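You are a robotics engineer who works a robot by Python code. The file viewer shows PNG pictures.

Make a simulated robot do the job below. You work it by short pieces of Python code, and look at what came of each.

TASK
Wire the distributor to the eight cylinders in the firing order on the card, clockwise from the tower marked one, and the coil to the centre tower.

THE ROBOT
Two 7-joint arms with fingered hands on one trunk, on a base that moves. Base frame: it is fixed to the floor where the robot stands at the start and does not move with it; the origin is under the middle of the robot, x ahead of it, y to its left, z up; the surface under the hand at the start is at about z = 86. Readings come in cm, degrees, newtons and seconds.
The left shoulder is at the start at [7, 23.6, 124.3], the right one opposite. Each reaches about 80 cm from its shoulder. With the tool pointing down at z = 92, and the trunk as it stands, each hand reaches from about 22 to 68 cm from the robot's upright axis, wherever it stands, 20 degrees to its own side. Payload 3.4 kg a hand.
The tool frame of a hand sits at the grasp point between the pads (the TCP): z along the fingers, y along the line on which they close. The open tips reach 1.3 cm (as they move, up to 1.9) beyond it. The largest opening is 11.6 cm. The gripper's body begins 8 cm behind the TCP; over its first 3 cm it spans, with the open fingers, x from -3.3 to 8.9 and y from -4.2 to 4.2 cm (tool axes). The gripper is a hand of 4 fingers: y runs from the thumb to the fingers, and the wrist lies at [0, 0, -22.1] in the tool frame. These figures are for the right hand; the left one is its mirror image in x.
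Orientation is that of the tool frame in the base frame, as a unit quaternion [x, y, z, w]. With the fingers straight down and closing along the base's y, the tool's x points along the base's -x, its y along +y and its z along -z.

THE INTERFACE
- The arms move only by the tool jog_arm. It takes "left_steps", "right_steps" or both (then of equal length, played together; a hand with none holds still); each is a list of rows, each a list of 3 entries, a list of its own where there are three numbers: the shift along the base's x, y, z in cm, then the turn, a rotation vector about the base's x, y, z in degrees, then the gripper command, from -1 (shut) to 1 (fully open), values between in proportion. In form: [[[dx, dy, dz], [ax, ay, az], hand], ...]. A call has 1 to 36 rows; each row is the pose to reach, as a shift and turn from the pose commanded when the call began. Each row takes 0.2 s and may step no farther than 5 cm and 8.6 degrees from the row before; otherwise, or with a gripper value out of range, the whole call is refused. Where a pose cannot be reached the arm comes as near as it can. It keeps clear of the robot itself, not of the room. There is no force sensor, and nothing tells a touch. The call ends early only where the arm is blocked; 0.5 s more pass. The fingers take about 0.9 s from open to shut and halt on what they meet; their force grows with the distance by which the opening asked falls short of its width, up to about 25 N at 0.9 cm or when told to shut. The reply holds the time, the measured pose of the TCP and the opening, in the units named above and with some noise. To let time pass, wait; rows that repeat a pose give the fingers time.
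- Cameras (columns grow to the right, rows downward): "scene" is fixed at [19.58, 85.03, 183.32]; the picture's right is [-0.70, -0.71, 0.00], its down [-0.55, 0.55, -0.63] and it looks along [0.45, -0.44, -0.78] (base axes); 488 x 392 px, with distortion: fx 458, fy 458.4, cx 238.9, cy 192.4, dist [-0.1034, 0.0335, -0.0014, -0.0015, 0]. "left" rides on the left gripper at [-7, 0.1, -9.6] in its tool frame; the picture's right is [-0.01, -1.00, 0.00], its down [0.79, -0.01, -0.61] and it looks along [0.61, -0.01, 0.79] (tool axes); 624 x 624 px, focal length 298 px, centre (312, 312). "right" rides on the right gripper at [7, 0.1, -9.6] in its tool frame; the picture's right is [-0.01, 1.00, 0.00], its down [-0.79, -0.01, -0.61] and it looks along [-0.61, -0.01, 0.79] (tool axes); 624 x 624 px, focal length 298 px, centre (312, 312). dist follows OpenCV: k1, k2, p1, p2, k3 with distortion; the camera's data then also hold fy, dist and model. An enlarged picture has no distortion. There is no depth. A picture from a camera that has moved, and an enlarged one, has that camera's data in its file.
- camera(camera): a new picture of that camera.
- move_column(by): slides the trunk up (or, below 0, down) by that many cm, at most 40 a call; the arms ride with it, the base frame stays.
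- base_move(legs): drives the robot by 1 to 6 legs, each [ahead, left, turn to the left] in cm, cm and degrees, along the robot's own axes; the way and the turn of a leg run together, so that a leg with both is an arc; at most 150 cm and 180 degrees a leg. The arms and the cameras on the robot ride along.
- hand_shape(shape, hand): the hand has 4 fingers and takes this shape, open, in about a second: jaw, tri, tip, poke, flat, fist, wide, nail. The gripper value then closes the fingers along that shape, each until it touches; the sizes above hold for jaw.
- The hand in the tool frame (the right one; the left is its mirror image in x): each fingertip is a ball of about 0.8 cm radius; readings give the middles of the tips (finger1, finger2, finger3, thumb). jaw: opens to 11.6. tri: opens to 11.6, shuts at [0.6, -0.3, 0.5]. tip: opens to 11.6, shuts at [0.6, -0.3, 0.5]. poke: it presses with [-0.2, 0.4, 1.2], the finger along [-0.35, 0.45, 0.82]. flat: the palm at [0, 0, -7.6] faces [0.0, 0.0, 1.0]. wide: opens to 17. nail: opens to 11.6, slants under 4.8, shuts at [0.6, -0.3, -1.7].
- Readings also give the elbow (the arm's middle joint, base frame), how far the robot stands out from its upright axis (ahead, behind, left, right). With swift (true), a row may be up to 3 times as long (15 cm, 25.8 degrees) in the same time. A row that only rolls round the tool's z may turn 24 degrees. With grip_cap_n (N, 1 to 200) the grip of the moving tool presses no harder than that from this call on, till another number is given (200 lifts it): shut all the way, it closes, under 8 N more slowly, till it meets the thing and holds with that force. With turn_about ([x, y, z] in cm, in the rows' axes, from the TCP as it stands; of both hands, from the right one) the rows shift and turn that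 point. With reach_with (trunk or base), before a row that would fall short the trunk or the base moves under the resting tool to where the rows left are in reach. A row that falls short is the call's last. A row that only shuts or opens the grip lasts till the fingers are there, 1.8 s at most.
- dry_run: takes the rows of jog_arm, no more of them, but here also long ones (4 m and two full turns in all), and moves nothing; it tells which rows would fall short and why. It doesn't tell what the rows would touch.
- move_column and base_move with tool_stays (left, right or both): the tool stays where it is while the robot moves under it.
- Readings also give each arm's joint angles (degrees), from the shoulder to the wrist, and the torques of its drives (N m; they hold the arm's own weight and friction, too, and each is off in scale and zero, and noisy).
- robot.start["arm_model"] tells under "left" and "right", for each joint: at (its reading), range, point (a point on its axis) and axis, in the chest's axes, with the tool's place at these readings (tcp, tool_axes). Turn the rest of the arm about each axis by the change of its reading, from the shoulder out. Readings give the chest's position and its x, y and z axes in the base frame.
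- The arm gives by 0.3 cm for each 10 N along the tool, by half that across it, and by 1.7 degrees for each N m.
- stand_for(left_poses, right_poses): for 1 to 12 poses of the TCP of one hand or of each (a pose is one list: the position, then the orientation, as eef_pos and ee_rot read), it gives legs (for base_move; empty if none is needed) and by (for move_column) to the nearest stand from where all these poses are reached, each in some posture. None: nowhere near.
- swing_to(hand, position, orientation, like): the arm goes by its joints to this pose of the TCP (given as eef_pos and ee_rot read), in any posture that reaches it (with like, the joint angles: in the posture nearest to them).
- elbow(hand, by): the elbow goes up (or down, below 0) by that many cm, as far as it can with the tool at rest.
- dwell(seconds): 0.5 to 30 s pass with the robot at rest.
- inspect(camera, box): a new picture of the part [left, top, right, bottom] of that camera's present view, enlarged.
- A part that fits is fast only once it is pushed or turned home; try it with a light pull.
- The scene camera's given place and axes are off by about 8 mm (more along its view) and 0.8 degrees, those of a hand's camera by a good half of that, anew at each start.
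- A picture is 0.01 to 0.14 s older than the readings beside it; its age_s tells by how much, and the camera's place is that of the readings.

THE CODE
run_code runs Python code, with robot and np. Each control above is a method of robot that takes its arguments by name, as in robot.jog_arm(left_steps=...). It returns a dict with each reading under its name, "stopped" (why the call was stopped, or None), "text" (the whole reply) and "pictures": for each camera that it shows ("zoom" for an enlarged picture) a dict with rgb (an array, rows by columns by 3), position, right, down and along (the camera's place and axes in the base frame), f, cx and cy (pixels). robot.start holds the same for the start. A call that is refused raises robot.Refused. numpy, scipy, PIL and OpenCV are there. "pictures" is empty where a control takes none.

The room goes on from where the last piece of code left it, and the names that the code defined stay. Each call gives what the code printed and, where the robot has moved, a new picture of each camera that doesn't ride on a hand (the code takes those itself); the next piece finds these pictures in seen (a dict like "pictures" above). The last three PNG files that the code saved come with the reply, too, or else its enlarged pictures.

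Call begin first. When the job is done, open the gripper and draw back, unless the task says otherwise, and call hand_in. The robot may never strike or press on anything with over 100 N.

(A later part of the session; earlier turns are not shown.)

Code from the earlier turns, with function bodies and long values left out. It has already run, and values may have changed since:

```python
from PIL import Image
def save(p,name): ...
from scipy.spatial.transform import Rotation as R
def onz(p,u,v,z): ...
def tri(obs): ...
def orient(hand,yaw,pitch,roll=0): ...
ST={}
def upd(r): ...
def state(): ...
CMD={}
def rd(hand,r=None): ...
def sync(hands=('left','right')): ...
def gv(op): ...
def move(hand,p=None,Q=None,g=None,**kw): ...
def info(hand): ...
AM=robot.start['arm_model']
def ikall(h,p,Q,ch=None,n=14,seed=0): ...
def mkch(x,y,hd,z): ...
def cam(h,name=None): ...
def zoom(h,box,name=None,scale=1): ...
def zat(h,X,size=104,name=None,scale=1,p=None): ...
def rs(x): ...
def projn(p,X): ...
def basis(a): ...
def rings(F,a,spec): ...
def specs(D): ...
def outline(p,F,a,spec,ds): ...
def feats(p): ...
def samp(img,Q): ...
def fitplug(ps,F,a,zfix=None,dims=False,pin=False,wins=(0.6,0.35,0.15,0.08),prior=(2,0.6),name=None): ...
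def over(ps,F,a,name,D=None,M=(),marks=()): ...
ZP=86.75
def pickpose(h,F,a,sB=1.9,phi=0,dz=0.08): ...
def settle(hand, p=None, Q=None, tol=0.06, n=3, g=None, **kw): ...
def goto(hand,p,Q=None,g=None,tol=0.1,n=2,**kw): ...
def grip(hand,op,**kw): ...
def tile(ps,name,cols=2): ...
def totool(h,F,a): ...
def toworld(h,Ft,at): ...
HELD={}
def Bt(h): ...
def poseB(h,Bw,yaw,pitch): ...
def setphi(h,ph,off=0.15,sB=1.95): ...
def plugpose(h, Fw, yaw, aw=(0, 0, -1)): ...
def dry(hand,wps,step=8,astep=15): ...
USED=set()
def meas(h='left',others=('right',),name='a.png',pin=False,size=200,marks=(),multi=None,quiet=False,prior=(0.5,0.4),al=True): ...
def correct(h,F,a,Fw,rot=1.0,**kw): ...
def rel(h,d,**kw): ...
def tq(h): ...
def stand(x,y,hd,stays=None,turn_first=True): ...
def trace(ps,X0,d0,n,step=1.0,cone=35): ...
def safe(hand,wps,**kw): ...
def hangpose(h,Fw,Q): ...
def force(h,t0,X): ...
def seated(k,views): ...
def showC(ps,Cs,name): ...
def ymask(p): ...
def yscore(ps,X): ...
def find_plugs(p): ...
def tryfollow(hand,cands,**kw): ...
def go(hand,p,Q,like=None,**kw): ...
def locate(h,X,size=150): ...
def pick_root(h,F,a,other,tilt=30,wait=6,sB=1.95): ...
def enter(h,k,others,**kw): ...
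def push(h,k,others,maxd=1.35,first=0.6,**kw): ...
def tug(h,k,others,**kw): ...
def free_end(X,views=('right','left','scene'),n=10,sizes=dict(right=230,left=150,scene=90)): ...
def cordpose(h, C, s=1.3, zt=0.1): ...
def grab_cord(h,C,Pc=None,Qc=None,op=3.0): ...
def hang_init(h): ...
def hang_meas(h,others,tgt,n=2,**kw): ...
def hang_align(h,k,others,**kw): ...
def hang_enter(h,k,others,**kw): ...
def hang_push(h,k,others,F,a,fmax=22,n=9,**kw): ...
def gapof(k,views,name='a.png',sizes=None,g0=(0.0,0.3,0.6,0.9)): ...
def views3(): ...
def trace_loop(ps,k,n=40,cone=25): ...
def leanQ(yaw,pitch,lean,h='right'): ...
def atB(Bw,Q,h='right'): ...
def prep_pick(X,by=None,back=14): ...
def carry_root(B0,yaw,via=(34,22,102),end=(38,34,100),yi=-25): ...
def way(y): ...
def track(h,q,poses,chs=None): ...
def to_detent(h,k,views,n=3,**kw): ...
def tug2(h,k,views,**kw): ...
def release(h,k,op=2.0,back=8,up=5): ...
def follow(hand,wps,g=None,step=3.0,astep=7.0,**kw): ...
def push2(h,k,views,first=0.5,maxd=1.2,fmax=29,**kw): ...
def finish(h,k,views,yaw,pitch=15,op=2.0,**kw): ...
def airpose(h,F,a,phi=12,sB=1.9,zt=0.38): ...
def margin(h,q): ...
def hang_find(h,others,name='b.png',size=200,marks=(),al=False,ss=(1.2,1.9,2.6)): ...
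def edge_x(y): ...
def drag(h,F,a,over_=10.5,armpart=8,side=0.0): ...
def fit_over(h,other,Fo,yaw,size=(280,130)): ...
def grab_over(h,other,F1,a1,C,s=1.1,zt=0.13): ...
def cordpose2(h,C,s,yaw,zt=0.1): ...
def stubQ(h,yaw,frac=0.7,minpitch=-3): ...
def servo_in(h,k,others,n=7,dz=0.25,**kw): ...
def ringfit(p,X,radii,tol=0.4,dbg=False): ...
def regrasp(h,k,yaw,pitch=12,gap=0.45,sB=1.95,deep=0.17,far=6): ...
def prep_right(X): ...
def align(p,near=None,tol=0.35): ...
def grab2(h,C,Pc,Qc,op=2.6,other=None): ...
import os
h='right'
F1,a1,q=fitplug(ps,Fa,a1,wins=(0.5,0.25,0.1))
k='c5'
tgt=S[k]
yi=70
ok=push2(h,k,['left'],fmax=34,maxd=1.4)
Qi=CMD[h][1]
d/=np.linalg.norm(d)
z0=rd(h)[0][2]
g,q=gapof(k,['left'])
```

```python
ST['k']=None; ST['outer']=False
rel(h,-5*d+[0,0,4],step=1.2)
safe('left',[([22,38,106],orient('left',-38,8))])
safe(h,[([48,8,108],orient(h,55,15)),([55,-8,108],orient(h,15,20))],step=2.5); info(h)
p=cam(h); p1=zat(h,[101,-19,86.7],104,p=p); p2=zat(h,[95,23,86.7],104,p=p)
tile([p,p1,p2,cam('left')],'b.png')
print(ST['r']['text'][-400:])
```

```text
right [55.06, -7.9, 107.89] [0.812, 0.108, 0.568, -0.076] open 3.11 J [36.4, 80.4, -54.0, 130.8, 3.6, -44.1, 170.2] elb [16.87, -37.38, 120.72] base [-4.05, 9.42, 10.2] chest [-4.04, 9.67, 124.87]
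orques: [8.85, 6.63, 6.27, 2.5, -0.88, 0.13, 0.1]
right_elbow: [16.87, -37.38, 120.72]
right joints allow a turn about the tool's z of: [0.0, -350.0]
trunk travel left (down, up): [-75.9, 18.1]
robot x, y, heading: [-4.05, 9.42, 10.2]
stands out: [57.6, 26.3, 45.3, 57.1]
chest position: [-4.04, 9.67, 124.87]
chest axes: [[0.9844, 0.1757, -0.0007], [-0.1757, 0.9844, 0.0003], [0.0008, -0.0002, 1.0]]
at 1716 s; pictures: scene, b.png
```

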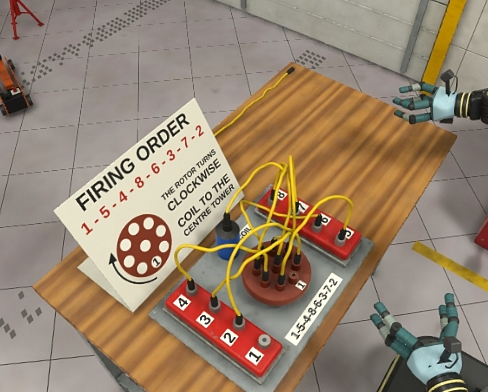

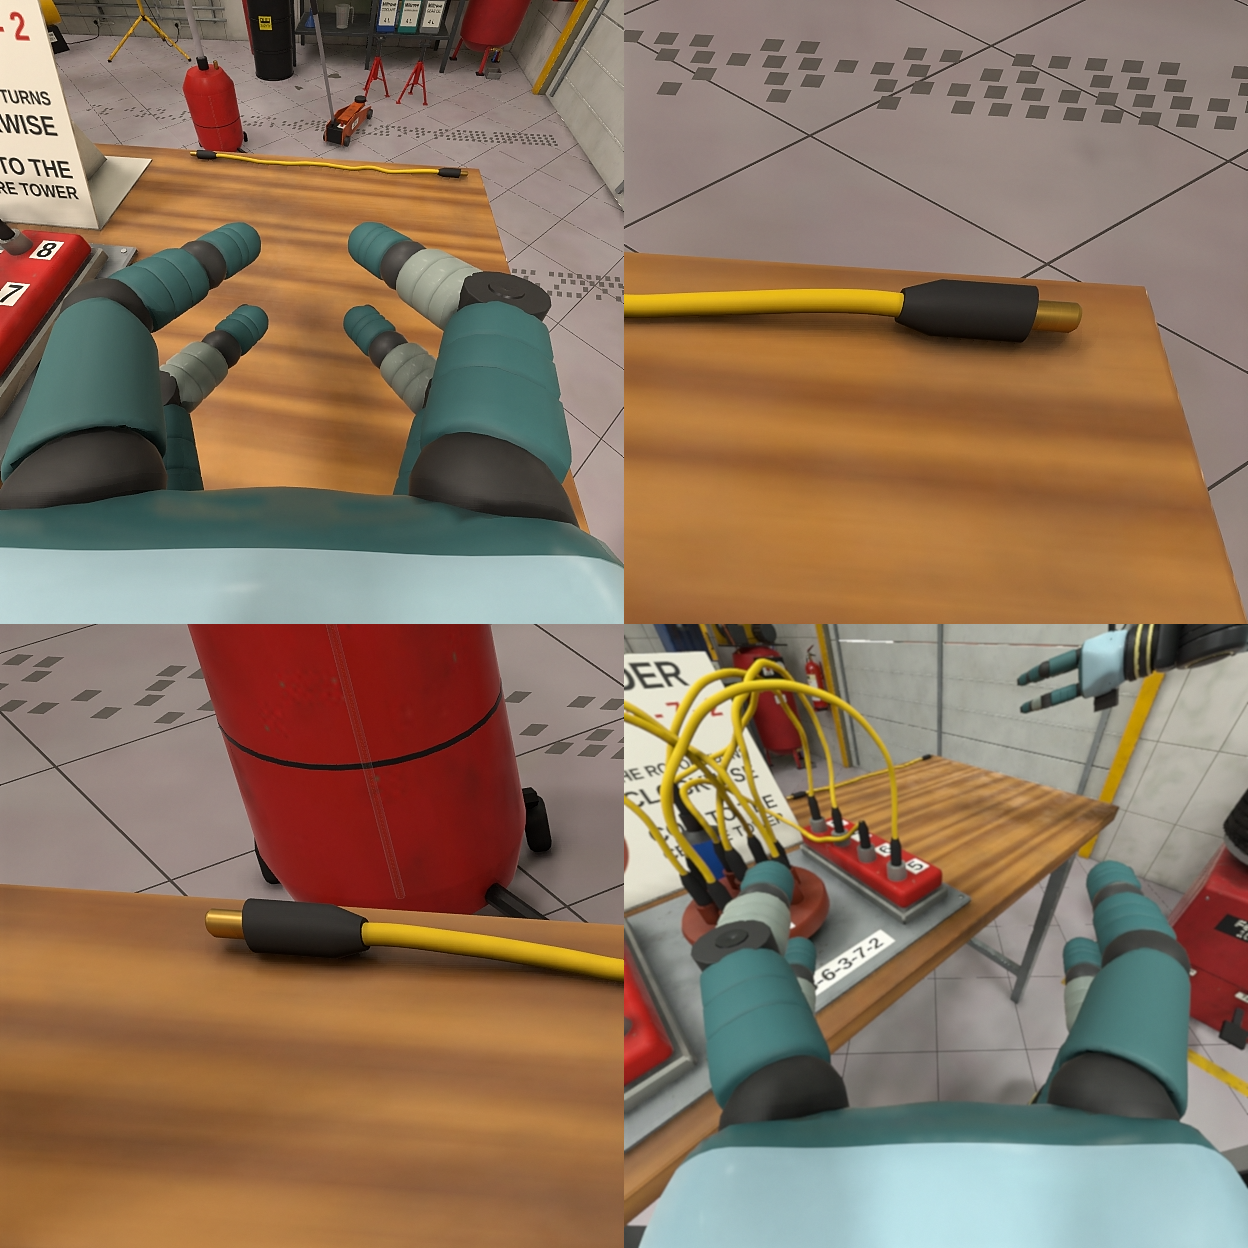

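```python
pl=cam('left')
print('machine corner',onz(pl,1168-624,985-624,0),onz(pl,1246-624,1040-624,0))
print('leg foot',onz(pl,1016-624,1000-624,0))
print('wall/post',onz(seen['scene'],428,94,0),onz(seen['scene'],330,40,0),onz(seen['scene'],487,122,0))
print('far right corner',onz(p1,1146-624,287,86),'far edge',onz(p1,0,255,86),onz(p2,0,262,86),onz(p2,620,300,86))
oR=find_plugs(p1); oL=find_plugs(p2); print(oR,oL)
pm=zat(h,[98,2,86.4],300,p=p); feats(pm)
im=pm['rgb'].astype(int); m=(im[...,0]>150)&(im[...,1]>120)&(im[...,2]<45)
pts=[]
for u in range(20,624,20):
    v=np.nonzero(m[:,u])[0]
    if len(v)>2: pts.append(onz(pm,u,np.median(v),86.35))
CL=np.array(pts); print(CL.round(1)); save(pm,'b.png')
```

```text
machine corner [ 12.13 -90.62   0.  ] [-19.18 -87.36  -0.  ]
leg foot [ 50.3  -29.05   0.  ]
wall/post [  97.24 -162.63    0.  ] [ 178.99 -165.3     0.  ] [  57.49 -166.03    0.  ]
far right corner [105.28 -25.07  86.  ] far edge [102.84  -9.78  86.  ] [96.15 35.06 86.  ] [99.37 14.87 86.  ]
[(array([101.57, -21.39,  86.75]), array([ 0.14, -0.99,  0.  ]), 0.9457364341085271)] [(array([95.06, 25.16, 86.75]), array([-0.14,  0.99,  0.  ]), 0.8333333333333334)]
[[142.1  54.6  86.4]
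 [ 96.5  21.3  86.4]
 [ 96.6  19.4  86.4]
 [ 96.7  17.5  86.4]
 [ 96.6  15.6  86.4]
 [173.5  43.4  86.4]
 [168.9  38.4  86.4]
 [ 97.1  10.2  86.4]
 [ 97.4   8.4  86.4]
 [ 97.9   6.7  86.4]
 [ 98.3   5.   86.4]
 [ 98.6   3.3  86.4]
 [ 98.9   1.6  86.4]
 [ 98.8  -0.3  86.4]
 [ 98.9  -2.   86.4]
 [ 99.1  -3.7  86.4]
 [ 99.9  -5.3  86.4]
 [100.2  -7.   86.4]
 [ 99.7  -8.8  86.4]
 [ 99.9 -10.5  86.4]
 [100.5 -12.1  86.4]
 [100.9 -13.7  86.4]
 [101.5 -15.4  86.4]
 [101.9 -17.   86.4]]
at 1716 s; pictures: b.png
```

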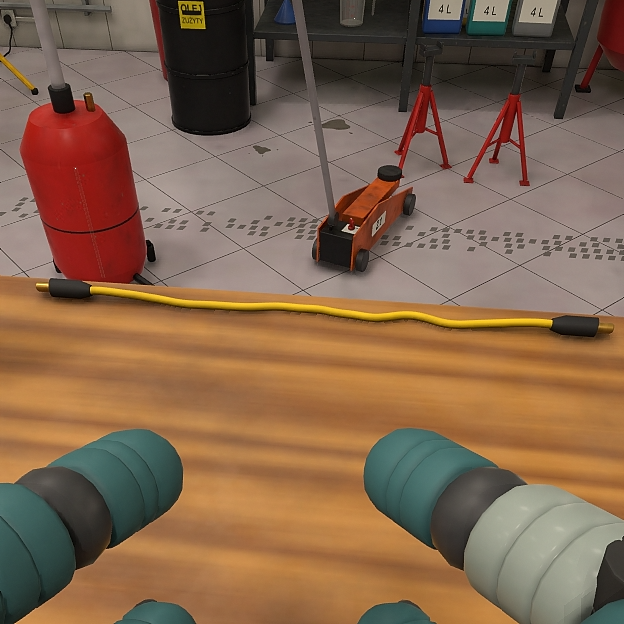

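```python
ok=tryfollow(h,[[([48,-6,104],orient(h,60,10)),([36,-4,102],orient(h,120,0))],[([48,-6,104],orient(h,60,10)),([38,-4,102],orient(h,105,0))]]); info(h)
p=cam(h,'b.png'); print(p['position'],p['along'])
```

```text
right [35.92, -3.98, 101.93] [-0.356, -0.611, -0.353, 0.613] open 3.11 J [22.3, 56.0, -37.4, 81.8, -31.9, 96.6, 166.3] elb [19.1, -32.05, 110.56] base [-4.05, 9.42, 10.2] chest [-3.9, 9.63, 125.2]
[ 41.23 -12.08 108.28] [-0.41  0.69 -0.6 ]
at 1720 s; pictures: scene, b.png
```

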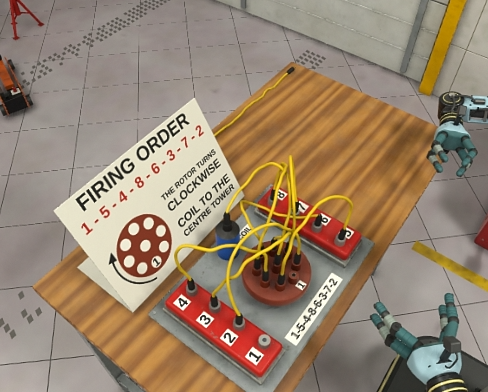

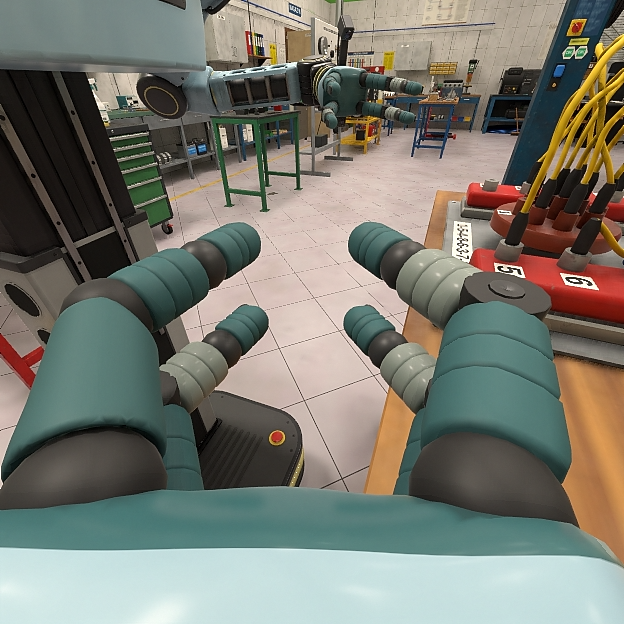

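```python
b=ST['r']['robot x, y, heading']; Rb=R.from_euler('z',b[2],degrees=True)
for z in (20,25,30): print(z,[Rb.inv().apply(onz(p,u,v,z)-[b[0],b[1],0]).round(1) for u,v in ((218,421),(277,437),(302,470))])
FR,aR=oR[0][:2]; FL,aL=oL[0][:2]
for bs in [(26,0,35),(28,0,30),(26,2,50),(30,-2,15)]:
    P,Q=pickpose('right',FR,aR,sB=1.85,dz=0)
    o=ikall('right',P,Q,ch=mkch(*bs,120),n=10)
    print('R plug',bs,[(round(x[0]),x[1].round(0).tolist()) for x in o[:3]])
for bs in [(26,10,50),(26,15,70)]:
    P,Q=pickpose('right',FL,aL,sB=1.85,dz=0)
    o=ikall('right',P,Q,ch=mkch(*bs,120),n=10)
    print('L plug',bs,[(round(x[0]),x[1].round(0).tolist()) for x in o[:3]])
print(AM['right']['lo'],AM['right']['hi'])
```

```text
20 [array([-8.6, 13.4, 20. ]), array([12.2, 14.9, 20. ]), array([23.4,  8.2, 20. ])]
25 [array([-5.8, 11. , 25. ]), array([13.9, 12.4, 25. ]), array([24.4,  6.1, 25. ])]
30 [array([-3. ,  8.6, 30. ]), array([15.5,  9.9, 30. ]), array([25.4,  4. , 30. ])]
R plug (26, 0, 35) [(30, [73.0, 20.0, 81.0, 32.0, -69.0, -84.0, -24.0]), (25, [65.0, 23.0, 57.0, 32.0, -43.0, -90.0, -20.0])]
R plug (28, 0, 30) [(31, [74.0, 10.0, 82.0, 38.0, -72.0, -84.0, -26.0])]
R plug (26, 2, 50) [(31, [72.0, 32.0, 95.0, 51.0, -75.0, -84.0, -42.0]), (12, [-54.0, 102.0, 12.0, 51.0, 125.0, -63.0, 2.0]), (5, [-61.0, 124.0, -26.0, 51.0, 1.0, 55.0, 161.0])]
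R plug (30, -2, 15) []
L plug (26, 10, 50) [(37, [75.0, 56.0, -87.0, 60.0, -92.0, 78.0, 45.0]), (33, [67.0, 55.0, -72.0, 60.0, 80.0, -82.0, -135.0])]
L plug (26, 15, 70) [(40, [6.0, 107.0, -48.0, 83.0, -63.0, 54.0, 38.0]), (26, [-37.0, 66.0, 40.0, 83.0, -109.0, 89.0, 40.0]), (26, [-35.0, 65.0, 40.0, 83.0, 70.0, -89.0, -140.0])]
[ -66.  -23. -147.    2. -164. -115. -172.] [170. 147. 147. 144. 164. 115. 172.]
at 1720 s; pictures: none, as the robot has not moved
```

```python
P,Q=pickpose('right',FR,aR,sB=1.85,dz=0)
Qf=orient('right',-82,90); Bw=FR-1.85*aR; Bw[2]=86.8; Pf=Bw-Qf.apply([1.9,0,0.45])
for bs in [(27,0,35),(29,-2,40),(26,0,55)]:
    for nm,(pp,qq) in dict(n=(P,Q),f=(Pf,Qf)).items():
        o=ikall('right',pp,qq,ch=mkch(*bs,122),n=24)
        print(nm,bs)
        for x in o[:5]: print('   ',round(x[0]),x[1].round(0).tolist(),x[2].round(0))
```

```text
n (27, 0, 35)
    34 [63.0, 54.0, -63.0, 38.0, 77.0, -81.0, 8.0] [ 72. -23. 115.]
    32 [71.0, 17.0, 83.0, 37.0, -69.0, -83.0, -27.0] [ 72. -10. 114.]
    25 [61.0, 20.0, 58.0, 37.0, -41.0, -90.0, -22.0] [ 71. -12. 111.]
    20 [77.0, 17.0, 98.0, 38.0, 94.0, 78.0, 152.0] [ 72. -10. 116.]
f (27, 0, 35)
    36 [71.0, 56.0, -84.0, 38.0, -89.0, 76.0, 8.0] [ 72. -23. 117.]
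    36 [77.0, 17.0, 97.0, 38.0, 95.0, 78.0, -28.0] [ 72. -10. 116.]
    20 [74.0, 16.0, 89.0, 38.0, -76.0, -81.0, 152.0] [ 72. -10. 115.]
    12 [59.0, 21.0, 53.0, 38.0, -35.0, -92.0, 160.0] [ 71. -13. 111.]
n (29, -2, 40)
    37 [54.0, 70.0, -64.0, 58.0, 84.0, -78.0, 18.0] [ 73. -28. 116.]
    32 [72.0, 10.0, 91.0, 58.0, -74.0, -83.0, -37.0] [ 74.  -5. 114.]
    30 [80.0, 11.0, 102.0, 58.0, 93.0, 76.0, 142.0] [ 74.  -5. 117.]
f (29, -2, 40)
    41 [65.0, 71.0, -80.0, 58.0, -90.0, 74.0, 18.0] [ 74. -28. 118.]
    34 [79.0, 11.0, 102.0, 58.0, 94.0, 76.0, -38.0] [ 74.  -5. 117.]
    30 [75.0, 10.0, 95.0, 58.0, -79.0, -80.0, 142.0] [ 74.  -5. 115.]
    10 [55.0, 70.0, -65.0, 58.0, 84.0, -77.0, -162.0] [ 73. -28. 116.]
n (26, 0, 55)
    49 [-2.0, 90.0, -28.0, 53.0, 110.0, -66.0, 6.0] [ 73. -22. 121.]
    49 [38.0, 90.0, -68.0, 53.0, 109.0, -66.0, 6.0] [ 73. -22. 121.]
    37 [-19.0, 78.0, 12.0, 53.0, 85.0, -78.0, 7.0] [ 72. -23. 116.]
    36 [77.0, 36.0, 107.0, 53.0, 93.0, 76.0, 136.0] [ 76.  -3. 117.]
    31 [67.0, 35.0, 97.0, 53.0, -72.0, -84.0, -43.0] [ 75.  -3. 114.]
f (26, 0, 55)
    49 [36.0, 90.0, -67.0, 53.0, -71.0, 66.0, 6.0] [ 73. -22. 121.]
    41 [-25.0, 84.0, 7.0, 53.0, -83.0, 72.0, 7.0] [ 72. -23. 118.]
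    38 [77.0, 36.0, 107.0, 53.0, 94.0, 77.0, -44.0] [ 76.  -3. 117.]
    34 [70.0, 35.0, 100.0, 53.0, -77.0, -81.0, 136.0] [ 75.  -3. 115.]
at 1720 s; pictures: none, as the robot has not moved
```

```python
ok=tryfollow('left',[[([14,48,104],orient('left',-15,25)),([8,56,100],orient('left',15,50))],[([14,52,104],orient('left',-10,30))]]); info('left')
safe(h,[([48,-8,104],orient(h,60,15)),([46,-16,102],orient(h,25,45)),([46,-17,100],orient(h,20,72))],step=2.5,astep=6); info(h)
upd(robot.elbow(hand='right',by=6)); sync(); info(h)
safe(h,[([46,-17,100],orient(h,60,85))],step=2.5,astep=6); info(h)
```

```text
no: left hand would fall short: row 1, 2, 3, 4, 5 (row 1: joint 4 at its end (1 is at the shoulder); short by 0.9 cm and 3.0 degrees; the last pose is in reach with the trunk
left [14.01, 52.1, 104.21] [0.073, 0.864, -0.042, 0.497] open 11.59 J [-50.2, -4.1, 70.5, 143.4, 99.7, -76.8, 32.3] elb [-21.78, 31.41, 106.66] base [-4.05, 9.42, 10.2] chest [-3.93, 9.62, 125.24]
right [46.03, -16.91, 99.83] [0.972, 0.173, 0.155, -0.028] open 3.11 J [29.3, 84.7, -35.0, 121.1, 75.4, -71.2, 115.6] elb [15.89, -38.42, 122.6] base [-4.05, 9.42, 10.2] chest [-3.93, 9.62, 125.01]
right [45.92, -16.89, 99.83] [0.973, 0.173, 0.154, -0.026] open 3.11 J [111.8, 86.2, -121.1, 121.0, 78.0, -65.1, 117.2] elb [16.48, -38.29, 125.72] base [-4.05, 9.42, 10.2] chest [-3.96, 9.61, 125.49]
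right [46.04, -17.0, 100.2] [0.867, 0.497, 0.036, -0.023] open 3.11 J [109.5, 75.6, -117.3, 108.0, 93.7, -75.9, 71.2] elb [20.52, -36.02, 126.7] base [-4.05, 9.42, 10.2] chest [-4.0, 9.59, 125.35]
at 1732 s; pictures: scene
```

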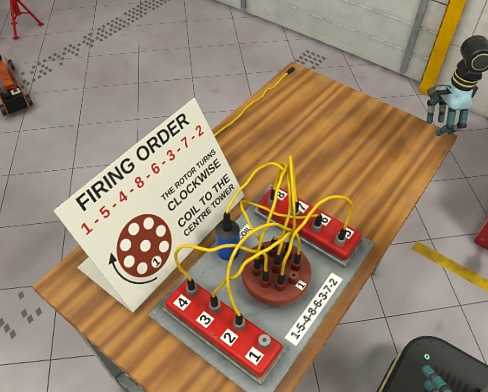

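```python
stand(13,-3,10.2)
stand(21,-2,38)
stand(28,-1,38); info('right'); info('left')
safe(h,[([98,-18,98],orient(h,98,84))],step=2.5,astep=6); info(h)
F1,a1,p=locate('right',FR,200); over([p],F1,a1,'b.png')
```

```text
base [12.63, -3.07, 9.6] L [31.34, 39.39, 104.28] R [62.98, -29.86, 99.97]
base [21.62, -2.36, 37.8] L [17.26, 44.12, 104.11] R [77.84, -2.08, 100.18]
base [27.65, -0.77, 37.6] L [23.75, 45.36, 104.14] R [84.34, -0.98, 100.05]
right [84.34, -0.98, 100.05] [0.723, 0.689, 0.031, -0.031] open 3.11 J [109.4, 75.5, -117.3, 107.9, 93.7, -75.8, 71.2] elb [70.63, -29.64, 127.17] base [27.65, -0.77, 37.6] chest [27.64, -0.59, 125.22]
left [23.75, 45.36, 104.14] [-0.135, 0.856, 0.078, 0.493] open 11.59 J [-49.9, -4.0, 70.6, 143.2, 99.6, -77.1, 32.3] elb [2.15, 10.53, 106.61] base [27.65, -0.77, 37.6] chest [27.64, -0.59, 125.22]
right [97.84, -17.75, 97.94] [0.656, 0.753, 0.035, -0.039] open 3.11 J [100.5, 78.8, -113.6, 68.5, 102.6, -76.4, 17.2] elb [69.89, -30.77, 126.02] base [27.65, -0.77, 37.6] chest [27.74, -0.6, 125.66]
Traceback (most recent call last):
  File "code253", line 5, in <module>
    F1,a1,p=locate('right',FR,200); over([p],F1,a1,'b.png')
            ~~~~~~^^^^^^^^^^^^^^^^
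  File "code56", line 17, in locate
    F,a,s=o[0]; print('plug',F,'head %.1f'%np.degrees(np.arctan2(a[1],a[0])),s); return F,a,p
          ~^^^
IndexError: list index out of range
at 1742 s; pictures: scene, 3532_zoom.png
```

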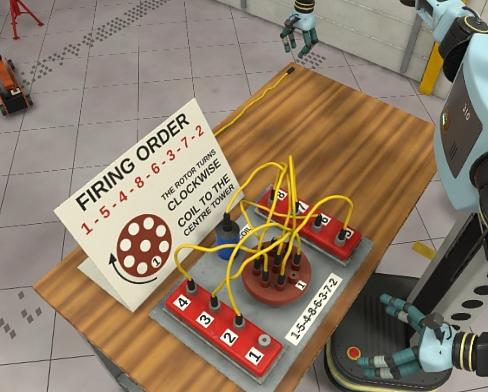

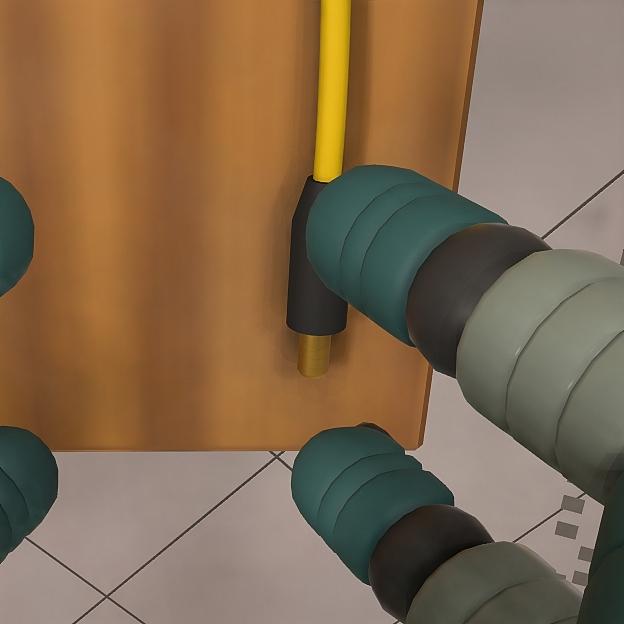

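```python
P,Q=pickpose(h,FR,aR,sB=1.85,dz=0.0)
print(dry(h,[(P+[0,0,5],Q),(P,Q)]))
safe(h,[(P+[0,0,6],orient(h,98,85)),(P+[0,0,3.5],Q)],g=gv(2.3),step=2); info(h)
z=zat(h,FR-1.5*aR,170); F,a,q=fitplug([z],FR,aR,zfix=ZP); print('refit',F,a,q); over([z],F,a,'b.png')
```

```text
every row is in reach
right [101.15, -17.63, 90.83] [0.657, 0.754, 0.0, -0.001] open 2.4 J [89.1, 63.4, -119.6, 49.2, 110.6, -67.1, 11.6] elb [73.39, -24.57, 123.68] base [27.65, -0.77, 37.6] chest [27.83, -0.7, 125.32]
refit [101.68 -21.6   86.75] [ 0.14 -0.99  0.  ] [('b', 111, 121)]
at 1743 s; pictures: scene, b.png
```

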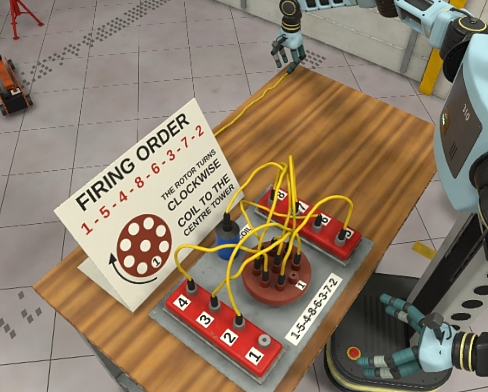

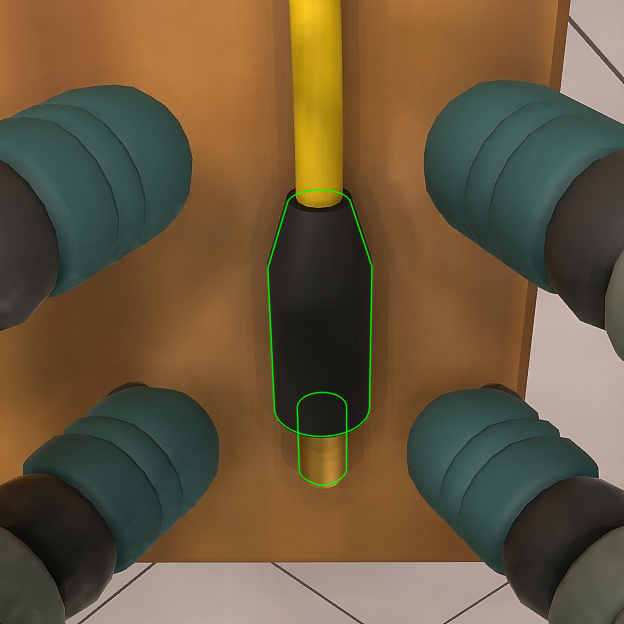

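```python
P,Q=pickpose(h,F,a,sB=1.85,dz=0.0)
goto(h,P+[0,0,1.0],Q,tol=0.07,step=1.5); CMD[h]=(rd(h)[0],Q); t0=tq(h)
move(h,P-[0,0,0.05],Q,step=0.4); print('at',rd(h)[0]-P,force(h,t0,P))
grip(h,0,grip_cap_n=200); print(ST['r'][h+'_fingertips'])
zz=P[2]+0.35
safe(h,[(P+[0,0,0.35],Q),([97,-20,zz],orient(h,94,90)),([88,-20.5,zz],orient(h,82,90)),([78,-19,zz],orient(h,68,90))],step=1.5,astep=4); print(ST['r'][h+'_fingertips']); info(h)
p=cam(h,'b.png')
```

```text
at [-0.01  0.07  0.16] [-0.72 -0.97 -6.05]
[[1.89, 0.98, 0.44], [-1.88, 1.33, 0.37], [-1.92, -1.22, 0.47], [1.76, -0.96, 0.49]]
[[1.89, 0.87, 0.54], [-1.86, 1.21, 0.41], [-1.96, -1.11, 0.36], [1.76, -0.96, 0.49]]
right [77.94, -19.07, 87.51] [0.829, 0.56, 0.001, -0.001] open 0.3 J [89.7, 106.3, -119.6, 119.6, 74.2, -64.2, 76.8] elb [60.05, -39.72, 123.74] base [27.65, -0.77, 37.6] chest [27.79, -0.7, 124.88]
at 1753 s; pictures: scene, b.png
```

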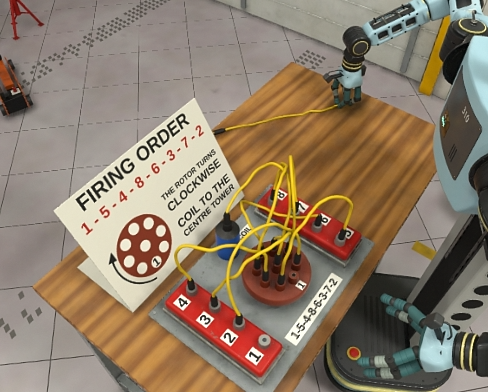

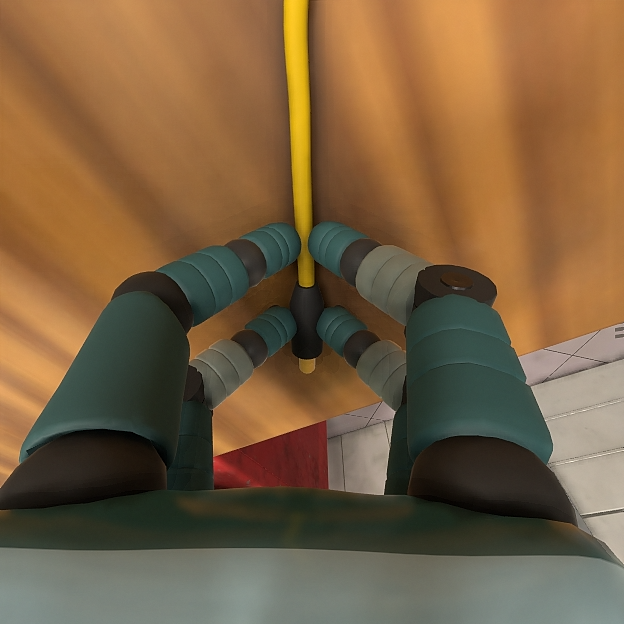

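```python
stand(16,2,37.6,stays='right')
safe(h,[([66,-15,zz],orient(h,50,90))],step=1.5,astep=4); print(ST['r'][h+'_fingertips'])
stand(4,2,20,stays='right',turn_first=False)
safe(h,[([54,-11,zz],orient(h,34,90))],step=1.5,astep=4); print(ST['r'][h+'_fingertips'])
stand(-7,2,0,stays='right',turn_first=False)
safe(h,[([46,-9,zz],orient(h,24,90))],step=1.5,astep=4); print(ST['r'][h+'_fingertips']); info(h); info('left')
p=cam(h,'b.png')
```

```text
base [15.94, 2.11, 37.9] L [12.34, 47.89, 104.06] R [78.13, -19.13, 87.49]
[[1.99, 1.04, 0.61], [-1.86, 1.21, 0.41], [-1.89, -1.16, 0.43], [1.76, -0.96, 0.49]]
base [4.06, 1.59, 19.8] L [14.61, 46.75, 104.16] R [65.99, -14.91, 87.72]
[[1.99, 1.04, 0.61], [-1.91, 1.31, 0.31], [-1.89, -1.06, 0.46], [1.81, -0.9, 0.61]]
base [-6.63, 2.11, 0.4] L [18.49, 40.88, 103.98] R [54.15, -11.16, 87.65]
[[1.99, 1.04, 0.61], [-1.91, 1.31, 0.31], [-1.89, -1.06, 0.46], [1.81, -0.9, 0.61]]
right [46.09, -9.36, 87.67] [0.978, 0.21, -0.002, 0.001] open 0.23 J [84.7, 22.7, -109.9, 73.7, 91.4, -67.6, 117.6] elb [26.6, -29.63, 121.62] base [-6.63, 2.12, 0.4] chest [-6.47, 2.07, 124.96]
left [18.5, 40.93, 104.07] [0.148, 0.855, -0.086, 0.49] open 11.59 J [-50.0, -3.7, 71.3, 143.5, 100.2, -77.2, 32.9] elb [-20.18, 26.52, 106.55] base [-6.63, 2.12, 0.4] chest [-6.47, 2.07, 124.96]
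at 1776 s; pictures: scene, b.png
```

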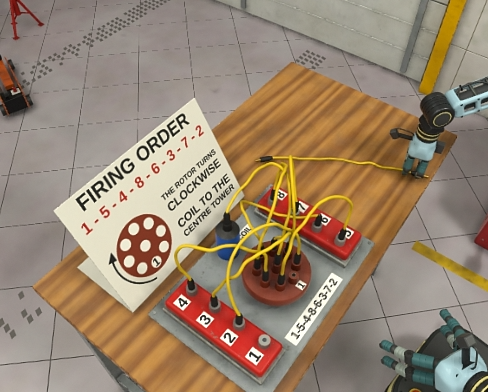

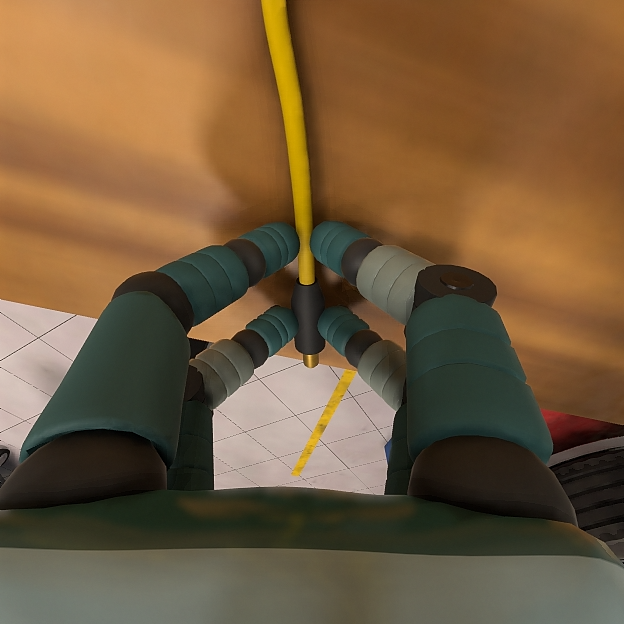

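```python
stand(-13,-3,0,stays='right')
go('left',np.array([29,15,106.]),orient('left',-85,18)); info('left')
yaw=24; u=np.array([-np.cos(np.radians(yaw)),-np.sin(np.radians(yaw)),0])
P0=CMD[h][0].copy(); P0[2]=zz+0.1
Fnow=P0+3.75*u; L=10.5+(Fnow[0]-edge_x(Fnow[1]))/0.96; print(Fnow,L)
safe(h,[(P0+L*u,orient(h,yaw,90))],step=1.5); print(ST['r'][h+'_fingertips'])
Fo=Fnow+L*u; Fo[2]=ZP
rel(h,[0,0,-1]);grip(h,3.0)
safe(h,[(Fo-3.5*u+[0,0,1.5],orient(h,yaw,65)),(Fo-2.5*u+[0,0,1],orient(h,yaw,50))],step=1.5,astep=5)
upd(robot.dwell(seconds=1))
F1,a1,C,ps=fit_over(h,'left',Fo,yaw); print(C); os.remove('t.png')
```

```text
base [-12.8, -2.95, 0.1] L [12.12, 35.93, 104.12] R [45.85, -9.16, 87.6]
left [29.07, 14.74, 106.19] [0.546, 0.597, -0.398, 0.434] open 11.59 J [3.7, 37.4, 6.2, 109.2, 108.8, -86.0, 25.1] elb [-1.99, 37.28, 103.57] base [-12.78, -2.94, 0.1] chest [-12.86, -2.98, 124.85]
[ 42.42 -10.69  87.7 ] 12.719568434305398
[[1.99, 1.04, 0.61], [-1.91, 1.31, 0.31], [-1.89, -1.06, 0.46], [1.81, -0.9, 0.61]]
plug [ 34.36 -13.91  80.83] [-0.35 -0.57 -0.74] [('b', 42, 122), ('b', 82, 97)]
[[ 35.58 -11.92  83.44]
 [ 35.7  -11.24  84.17]
 [ 35.52 -10.52  84.84]
 [ 35.37  -9.81  85.53]
 [ 35.22  -9.1   86.21]
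 [ 34.95  -8.31  86.76]
 [ 34.91  -7.68  87.53]
 [ 34.78  -6.99  88.25]
 [ 34.64  -6.28  88.94]]
at 1790 s; pictures: scene, a.png
```

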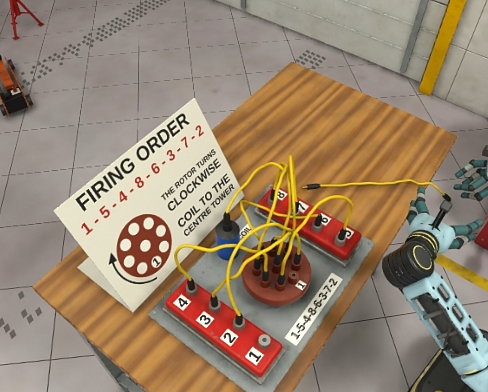

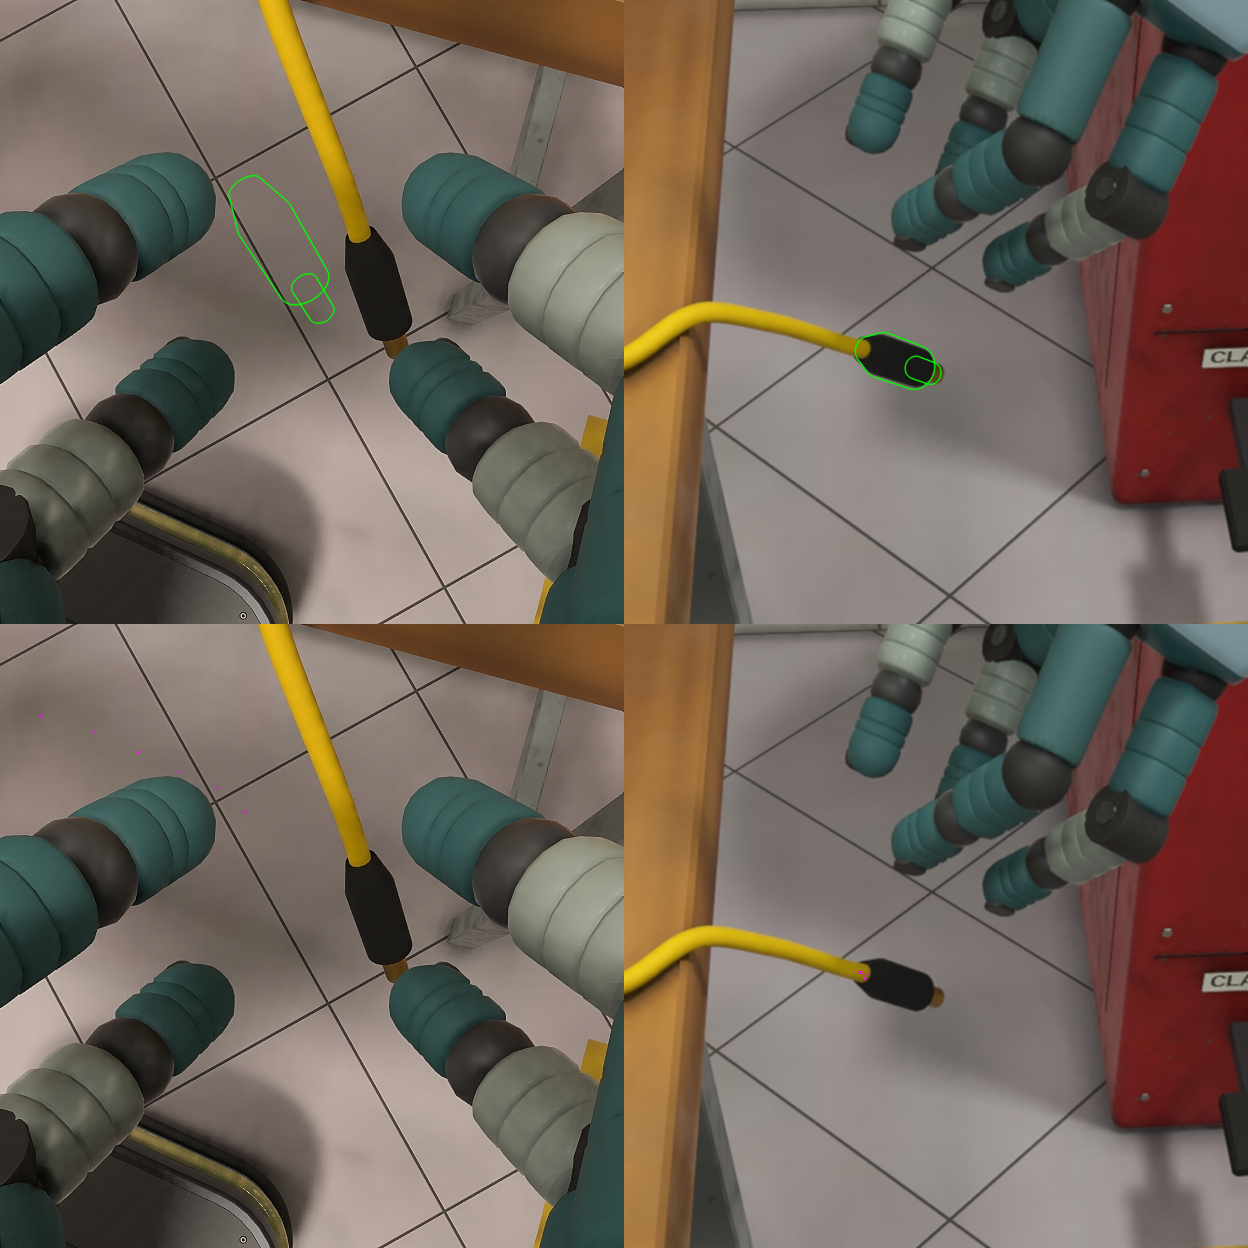

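```python
Fa,e1=tri([(ps[0],390,328),(ps[1],297,369)]); Ja,e2=tri([(ps[0],358,234),(ps[1],239,349)]); print(Fa,Ja,e1,e2)
a1=(Fa-Ja)/np.linalg.norm(Fa-Ja)
F1,a1,q=fitplug(ps,Fa,a1,wins=(0.5,0.25,0.1)); print(F1,a1,q)
C=trace(ps,F1-3.5*a1,-a1,8,cone=20); print(C)
over(ps,F1,a1,'t.png'); i1=np.array(Image.open('t.png')); showC(ps,[C],'t.png')
Image.fromarray(np.vstack([i1,np.array(Image.open('t.png'))])).save('a.png'); os.remove('t.png')
Pc,Qc=cordpose(h,C,s=1.1,zt=0.13)
for xx in (-1.9,1.9):
  for yy in (-2.3,2.3): t=Pc+Qc.apply([xx,yy,0.5]); print(t,'to edge',edge_x(t[1])-t[0])
```

```text
[ 34.57 -16.73  78.  ] [ 36.29 -14.71  80.78] [np.float64(0.019698880554323124), np.float64(0.01969888055432317)] [np.float64(0.008622164040128891), np.float64(0.008622164040142976)]
[ 34.68 -16.63  78.15] [-0.46 -0.53 -0.72] [('b', 103, 116), ('b', 87, 100)]
[[ 36.29 -14.79  80.66]
 [ 36.75 -14.27  81.37]
 [ 37.2  -13.72  82.08]
 [ 37.63 -13.18  82.8 ]
 [ 38.05 -12.61  83.51]
 [ 38.49 -12.05  84.21]
 [ 38.95 -11.48  84.89]
 [ 39.5  -10.94  85.52]
 [ 39.81 -10.26  86.19]]
cord yaw 52 pitch 45
[ 35.14 -12.59  81.18] to edge 5.432240003019814
[ 38.76 -15.42  81.18] to edge 2.2321322457933803
[ 36.8  -10.48  83.88] to edge 3.4658560910524585
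[ 40.42 -13.31  83.88] to edge 0.265748333826032
at 1790 s; pictures: a.png
```

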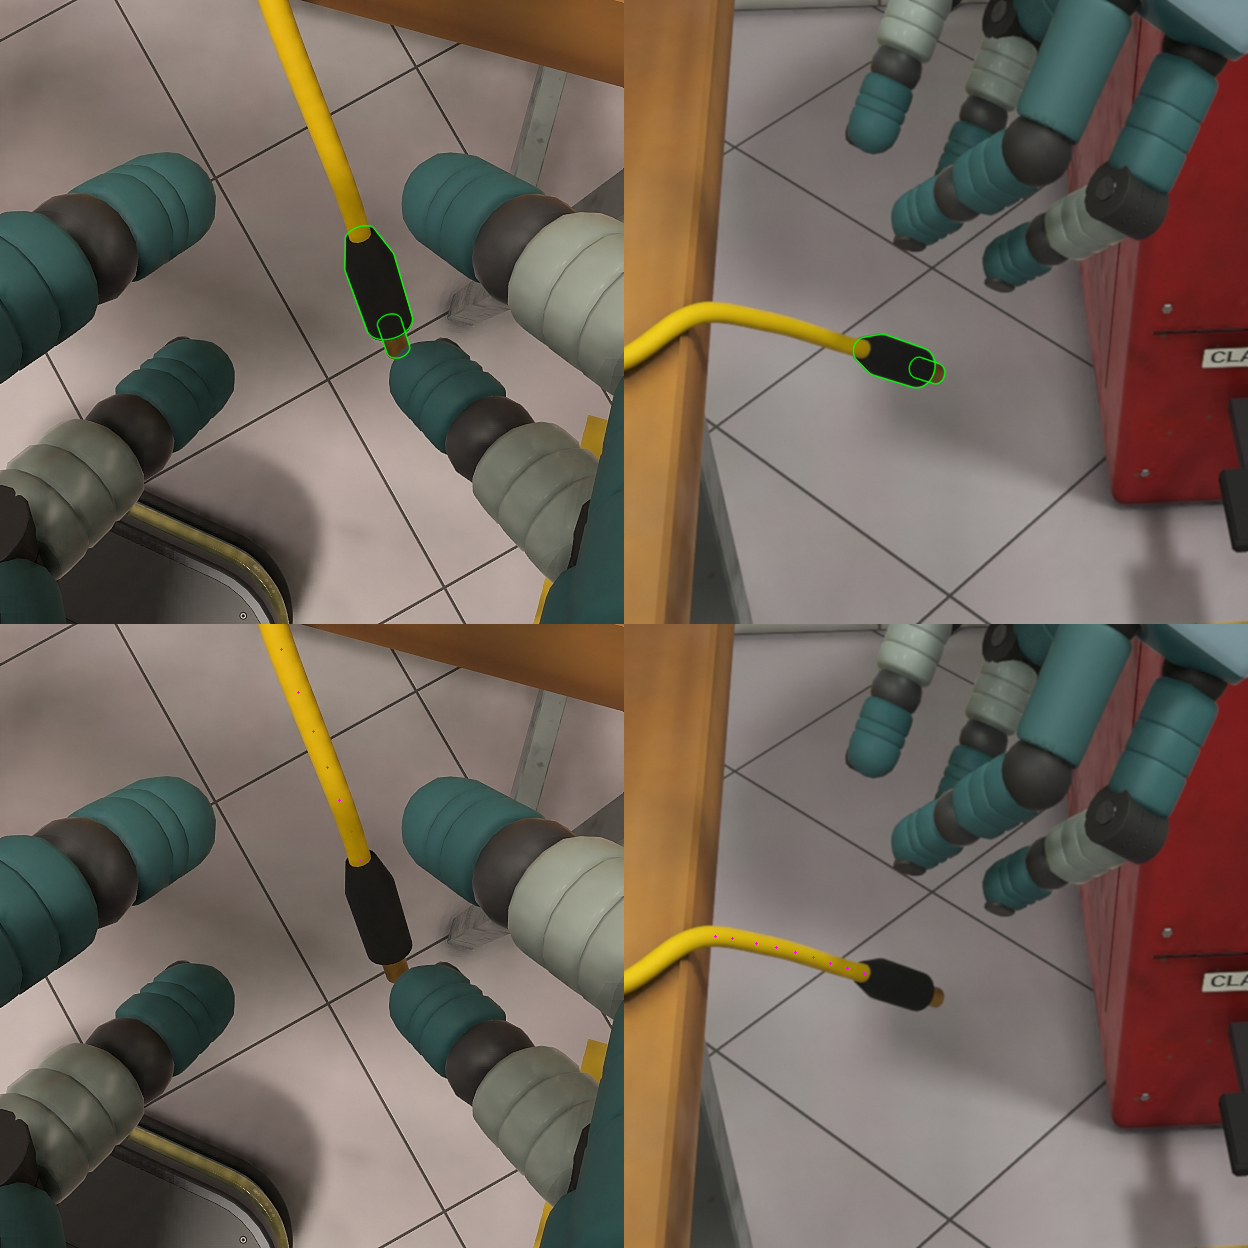

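```python
Pc,Qc=cordpose2(h,C,1.1,17,zt=0.13)
for xx in (-1.9,1.9):
  for yy in (-2.0,2.0): t=Pc+Qc.apply([xx,yy,0.5]); print(t,'to edge',edge_x(t[1])-t[0])
print(dry(h,[(Pc-Qc.apply([0,0,7]),Qc),(Pc,Qc)]))
grab2(h,C,Pc,Qc,op=2.4); info(h)
HELD[h]=totool(h,F1,a1)
rel(h,[-1,0,3],step=1); print(ST['r'][h+'_fingertips'])
F,a=meas(h,['left'],al=False,name='a.png',size=260)
```

```text
cord dir [0.44 0.56 0.71] approach [ 0.86 -0.04 -0.5 ]
[ 36.6  -12.56  80.27] to edge 3.968999202623486
[ 37.62 -15.89  82.25] to edge 3.444746047281278
[ 38.26 -10.45  82.96] to edge 2.002615290656138
[ 39.27 -13.78  84.94] to edge 1.4783621353139296
every row is in reach
err in tool [-0.    0.05  0.1 ]
[[1.82, 1.03, 0.69], [-1.86, 1.11, 0.64], [-1.93, -0.83, 0.61], [1.88, -0.78, 0.61]]
right [37.6, -13.2, 82.84] [0.833, 0.245, 0.47, 0.16] open 0.0 J [39.6, 33.3, -91.4, 99.8, -22.2, -70.7, 156.0] elb [9.22, -38.89, 105.93] base [-12.78, -2.94, 0.1] chest [-12.78, -2.82, 124.78]
[[1.91, 1.05, 0.5], [-1.86, 1.11, 0.64], [-1.83, -0.7, 0.54], [1.88, -0.78, 0.61]]
F [ 34.03 -17.51  81.04] a [-0.26 -0.62 -0.74] tool [-6.83  0.64  0.52] phi 10.3 side 4.5 [('b', 81, 100), ('b', 26, 86)] [None, None]
at 1800 s; pictures: scene, b.png, a.png
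```

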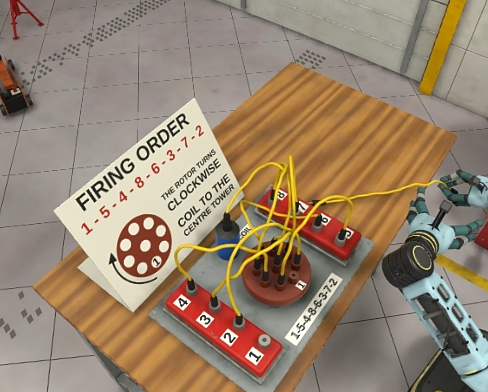

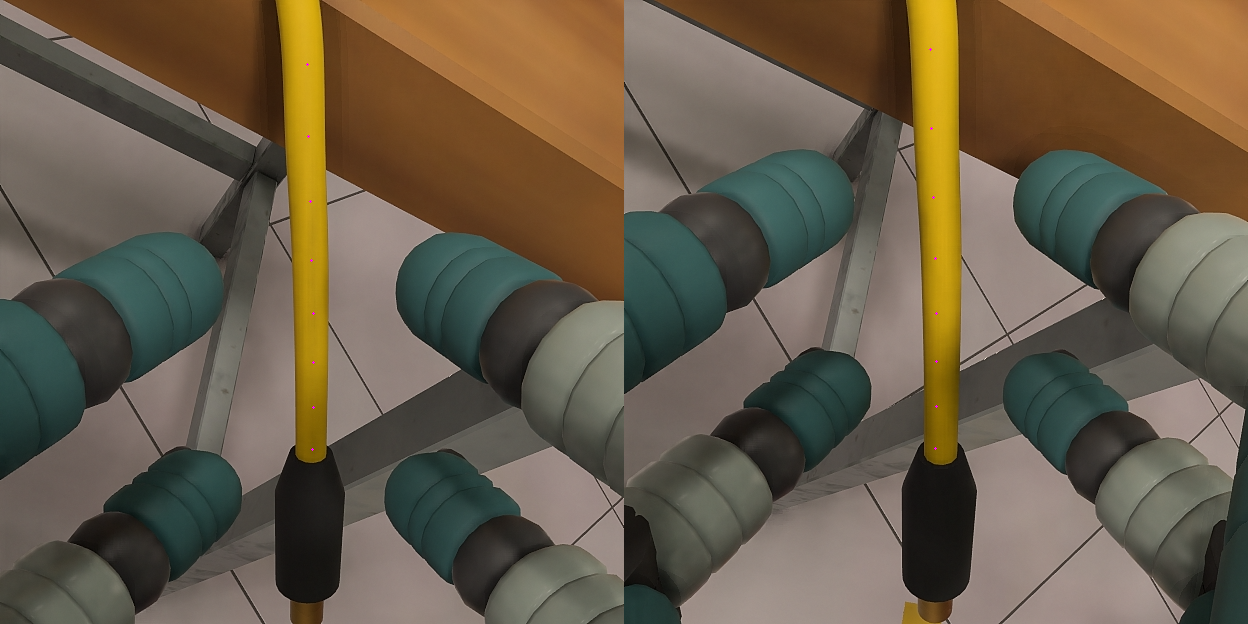

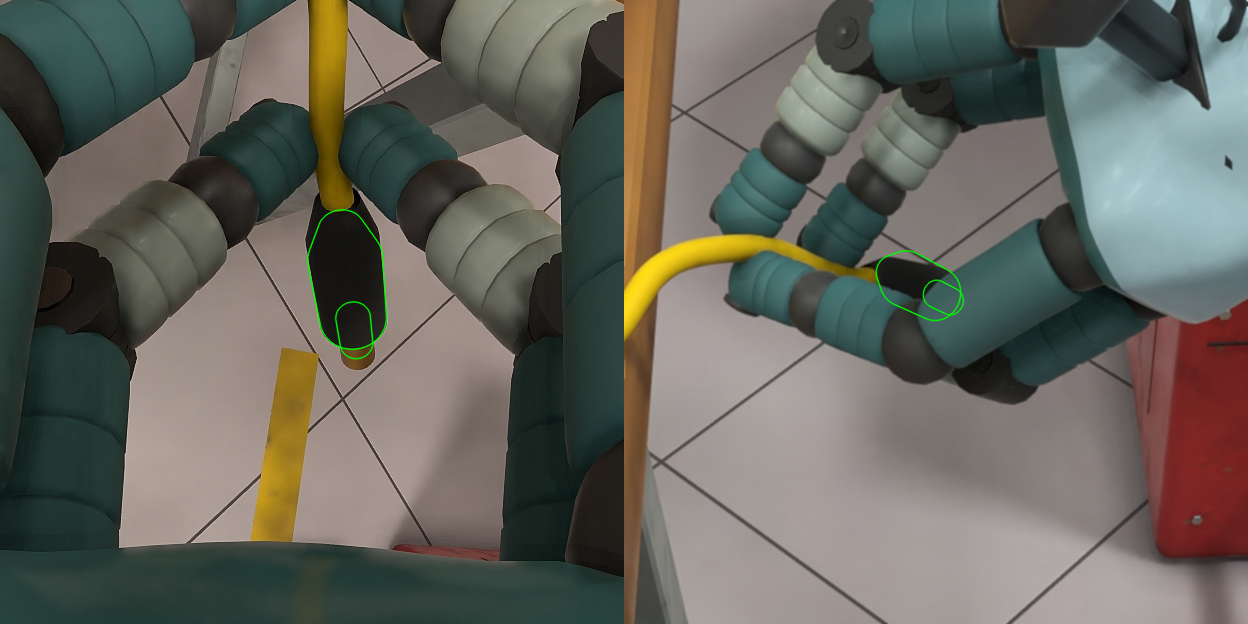

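```python
safe(h,[([35,-14,97],orient(h,20,33))],step=1.5,astep=4)
safe('left',[([20,26,106],orient('left',-45,8))])
safe(h,[([35,-12,105],orient(h,12,10))],step=1.5,astep=4)
stand(-14,24,0); info(h); info('left')
F,a=meas(h,['left'],al=False,size=260); print(ST['r'][h+'_fingertips'])
```

```text
base [-14.35, 23.47, 0.2] L [18.47, 52.5, 105.86] R [33.55, 14.57, 105.07]
right [33.55, 14.57, 105.07] [0.763, 0.08, 0.638, -0.066] open 0.0 J [21.6, 47.8, -61.8, 135.8, -33.2, -63.3, 165.2] elb [1.29, -18.16, 106.52] base [-14.35, 23.47, 0.2] chest [-14.25, 23.87, 124.89]
left [18.47, 52.5, 105.86] [0.288, 0.696, -0.252, 0.608] open 11.59 J [-40.5, 8.6, 46.8, 134.0, 111.8, -73.6, 18.3] elb [-23.34, 53.51, 103.32] base [-14.35, 23.47, 0.2] chest [-14.25, 23.87, 124.89]
F [33.61 13.75 98.4 ] a [-0.05 -0.16 -0.99] tool [-6.58  0.8   1.07] phi 5.6 side 8.5 [('b', 81, 107), ('b', 125, 135)] [None, None]
[[1.87, 0.86, 0.49], [-1.87, 1.02, 0.49], [-1.83, -0.7, 0.54], [1.88, -0.78, 0.61]]
at 1809 s; pictures: scene, a.png
```

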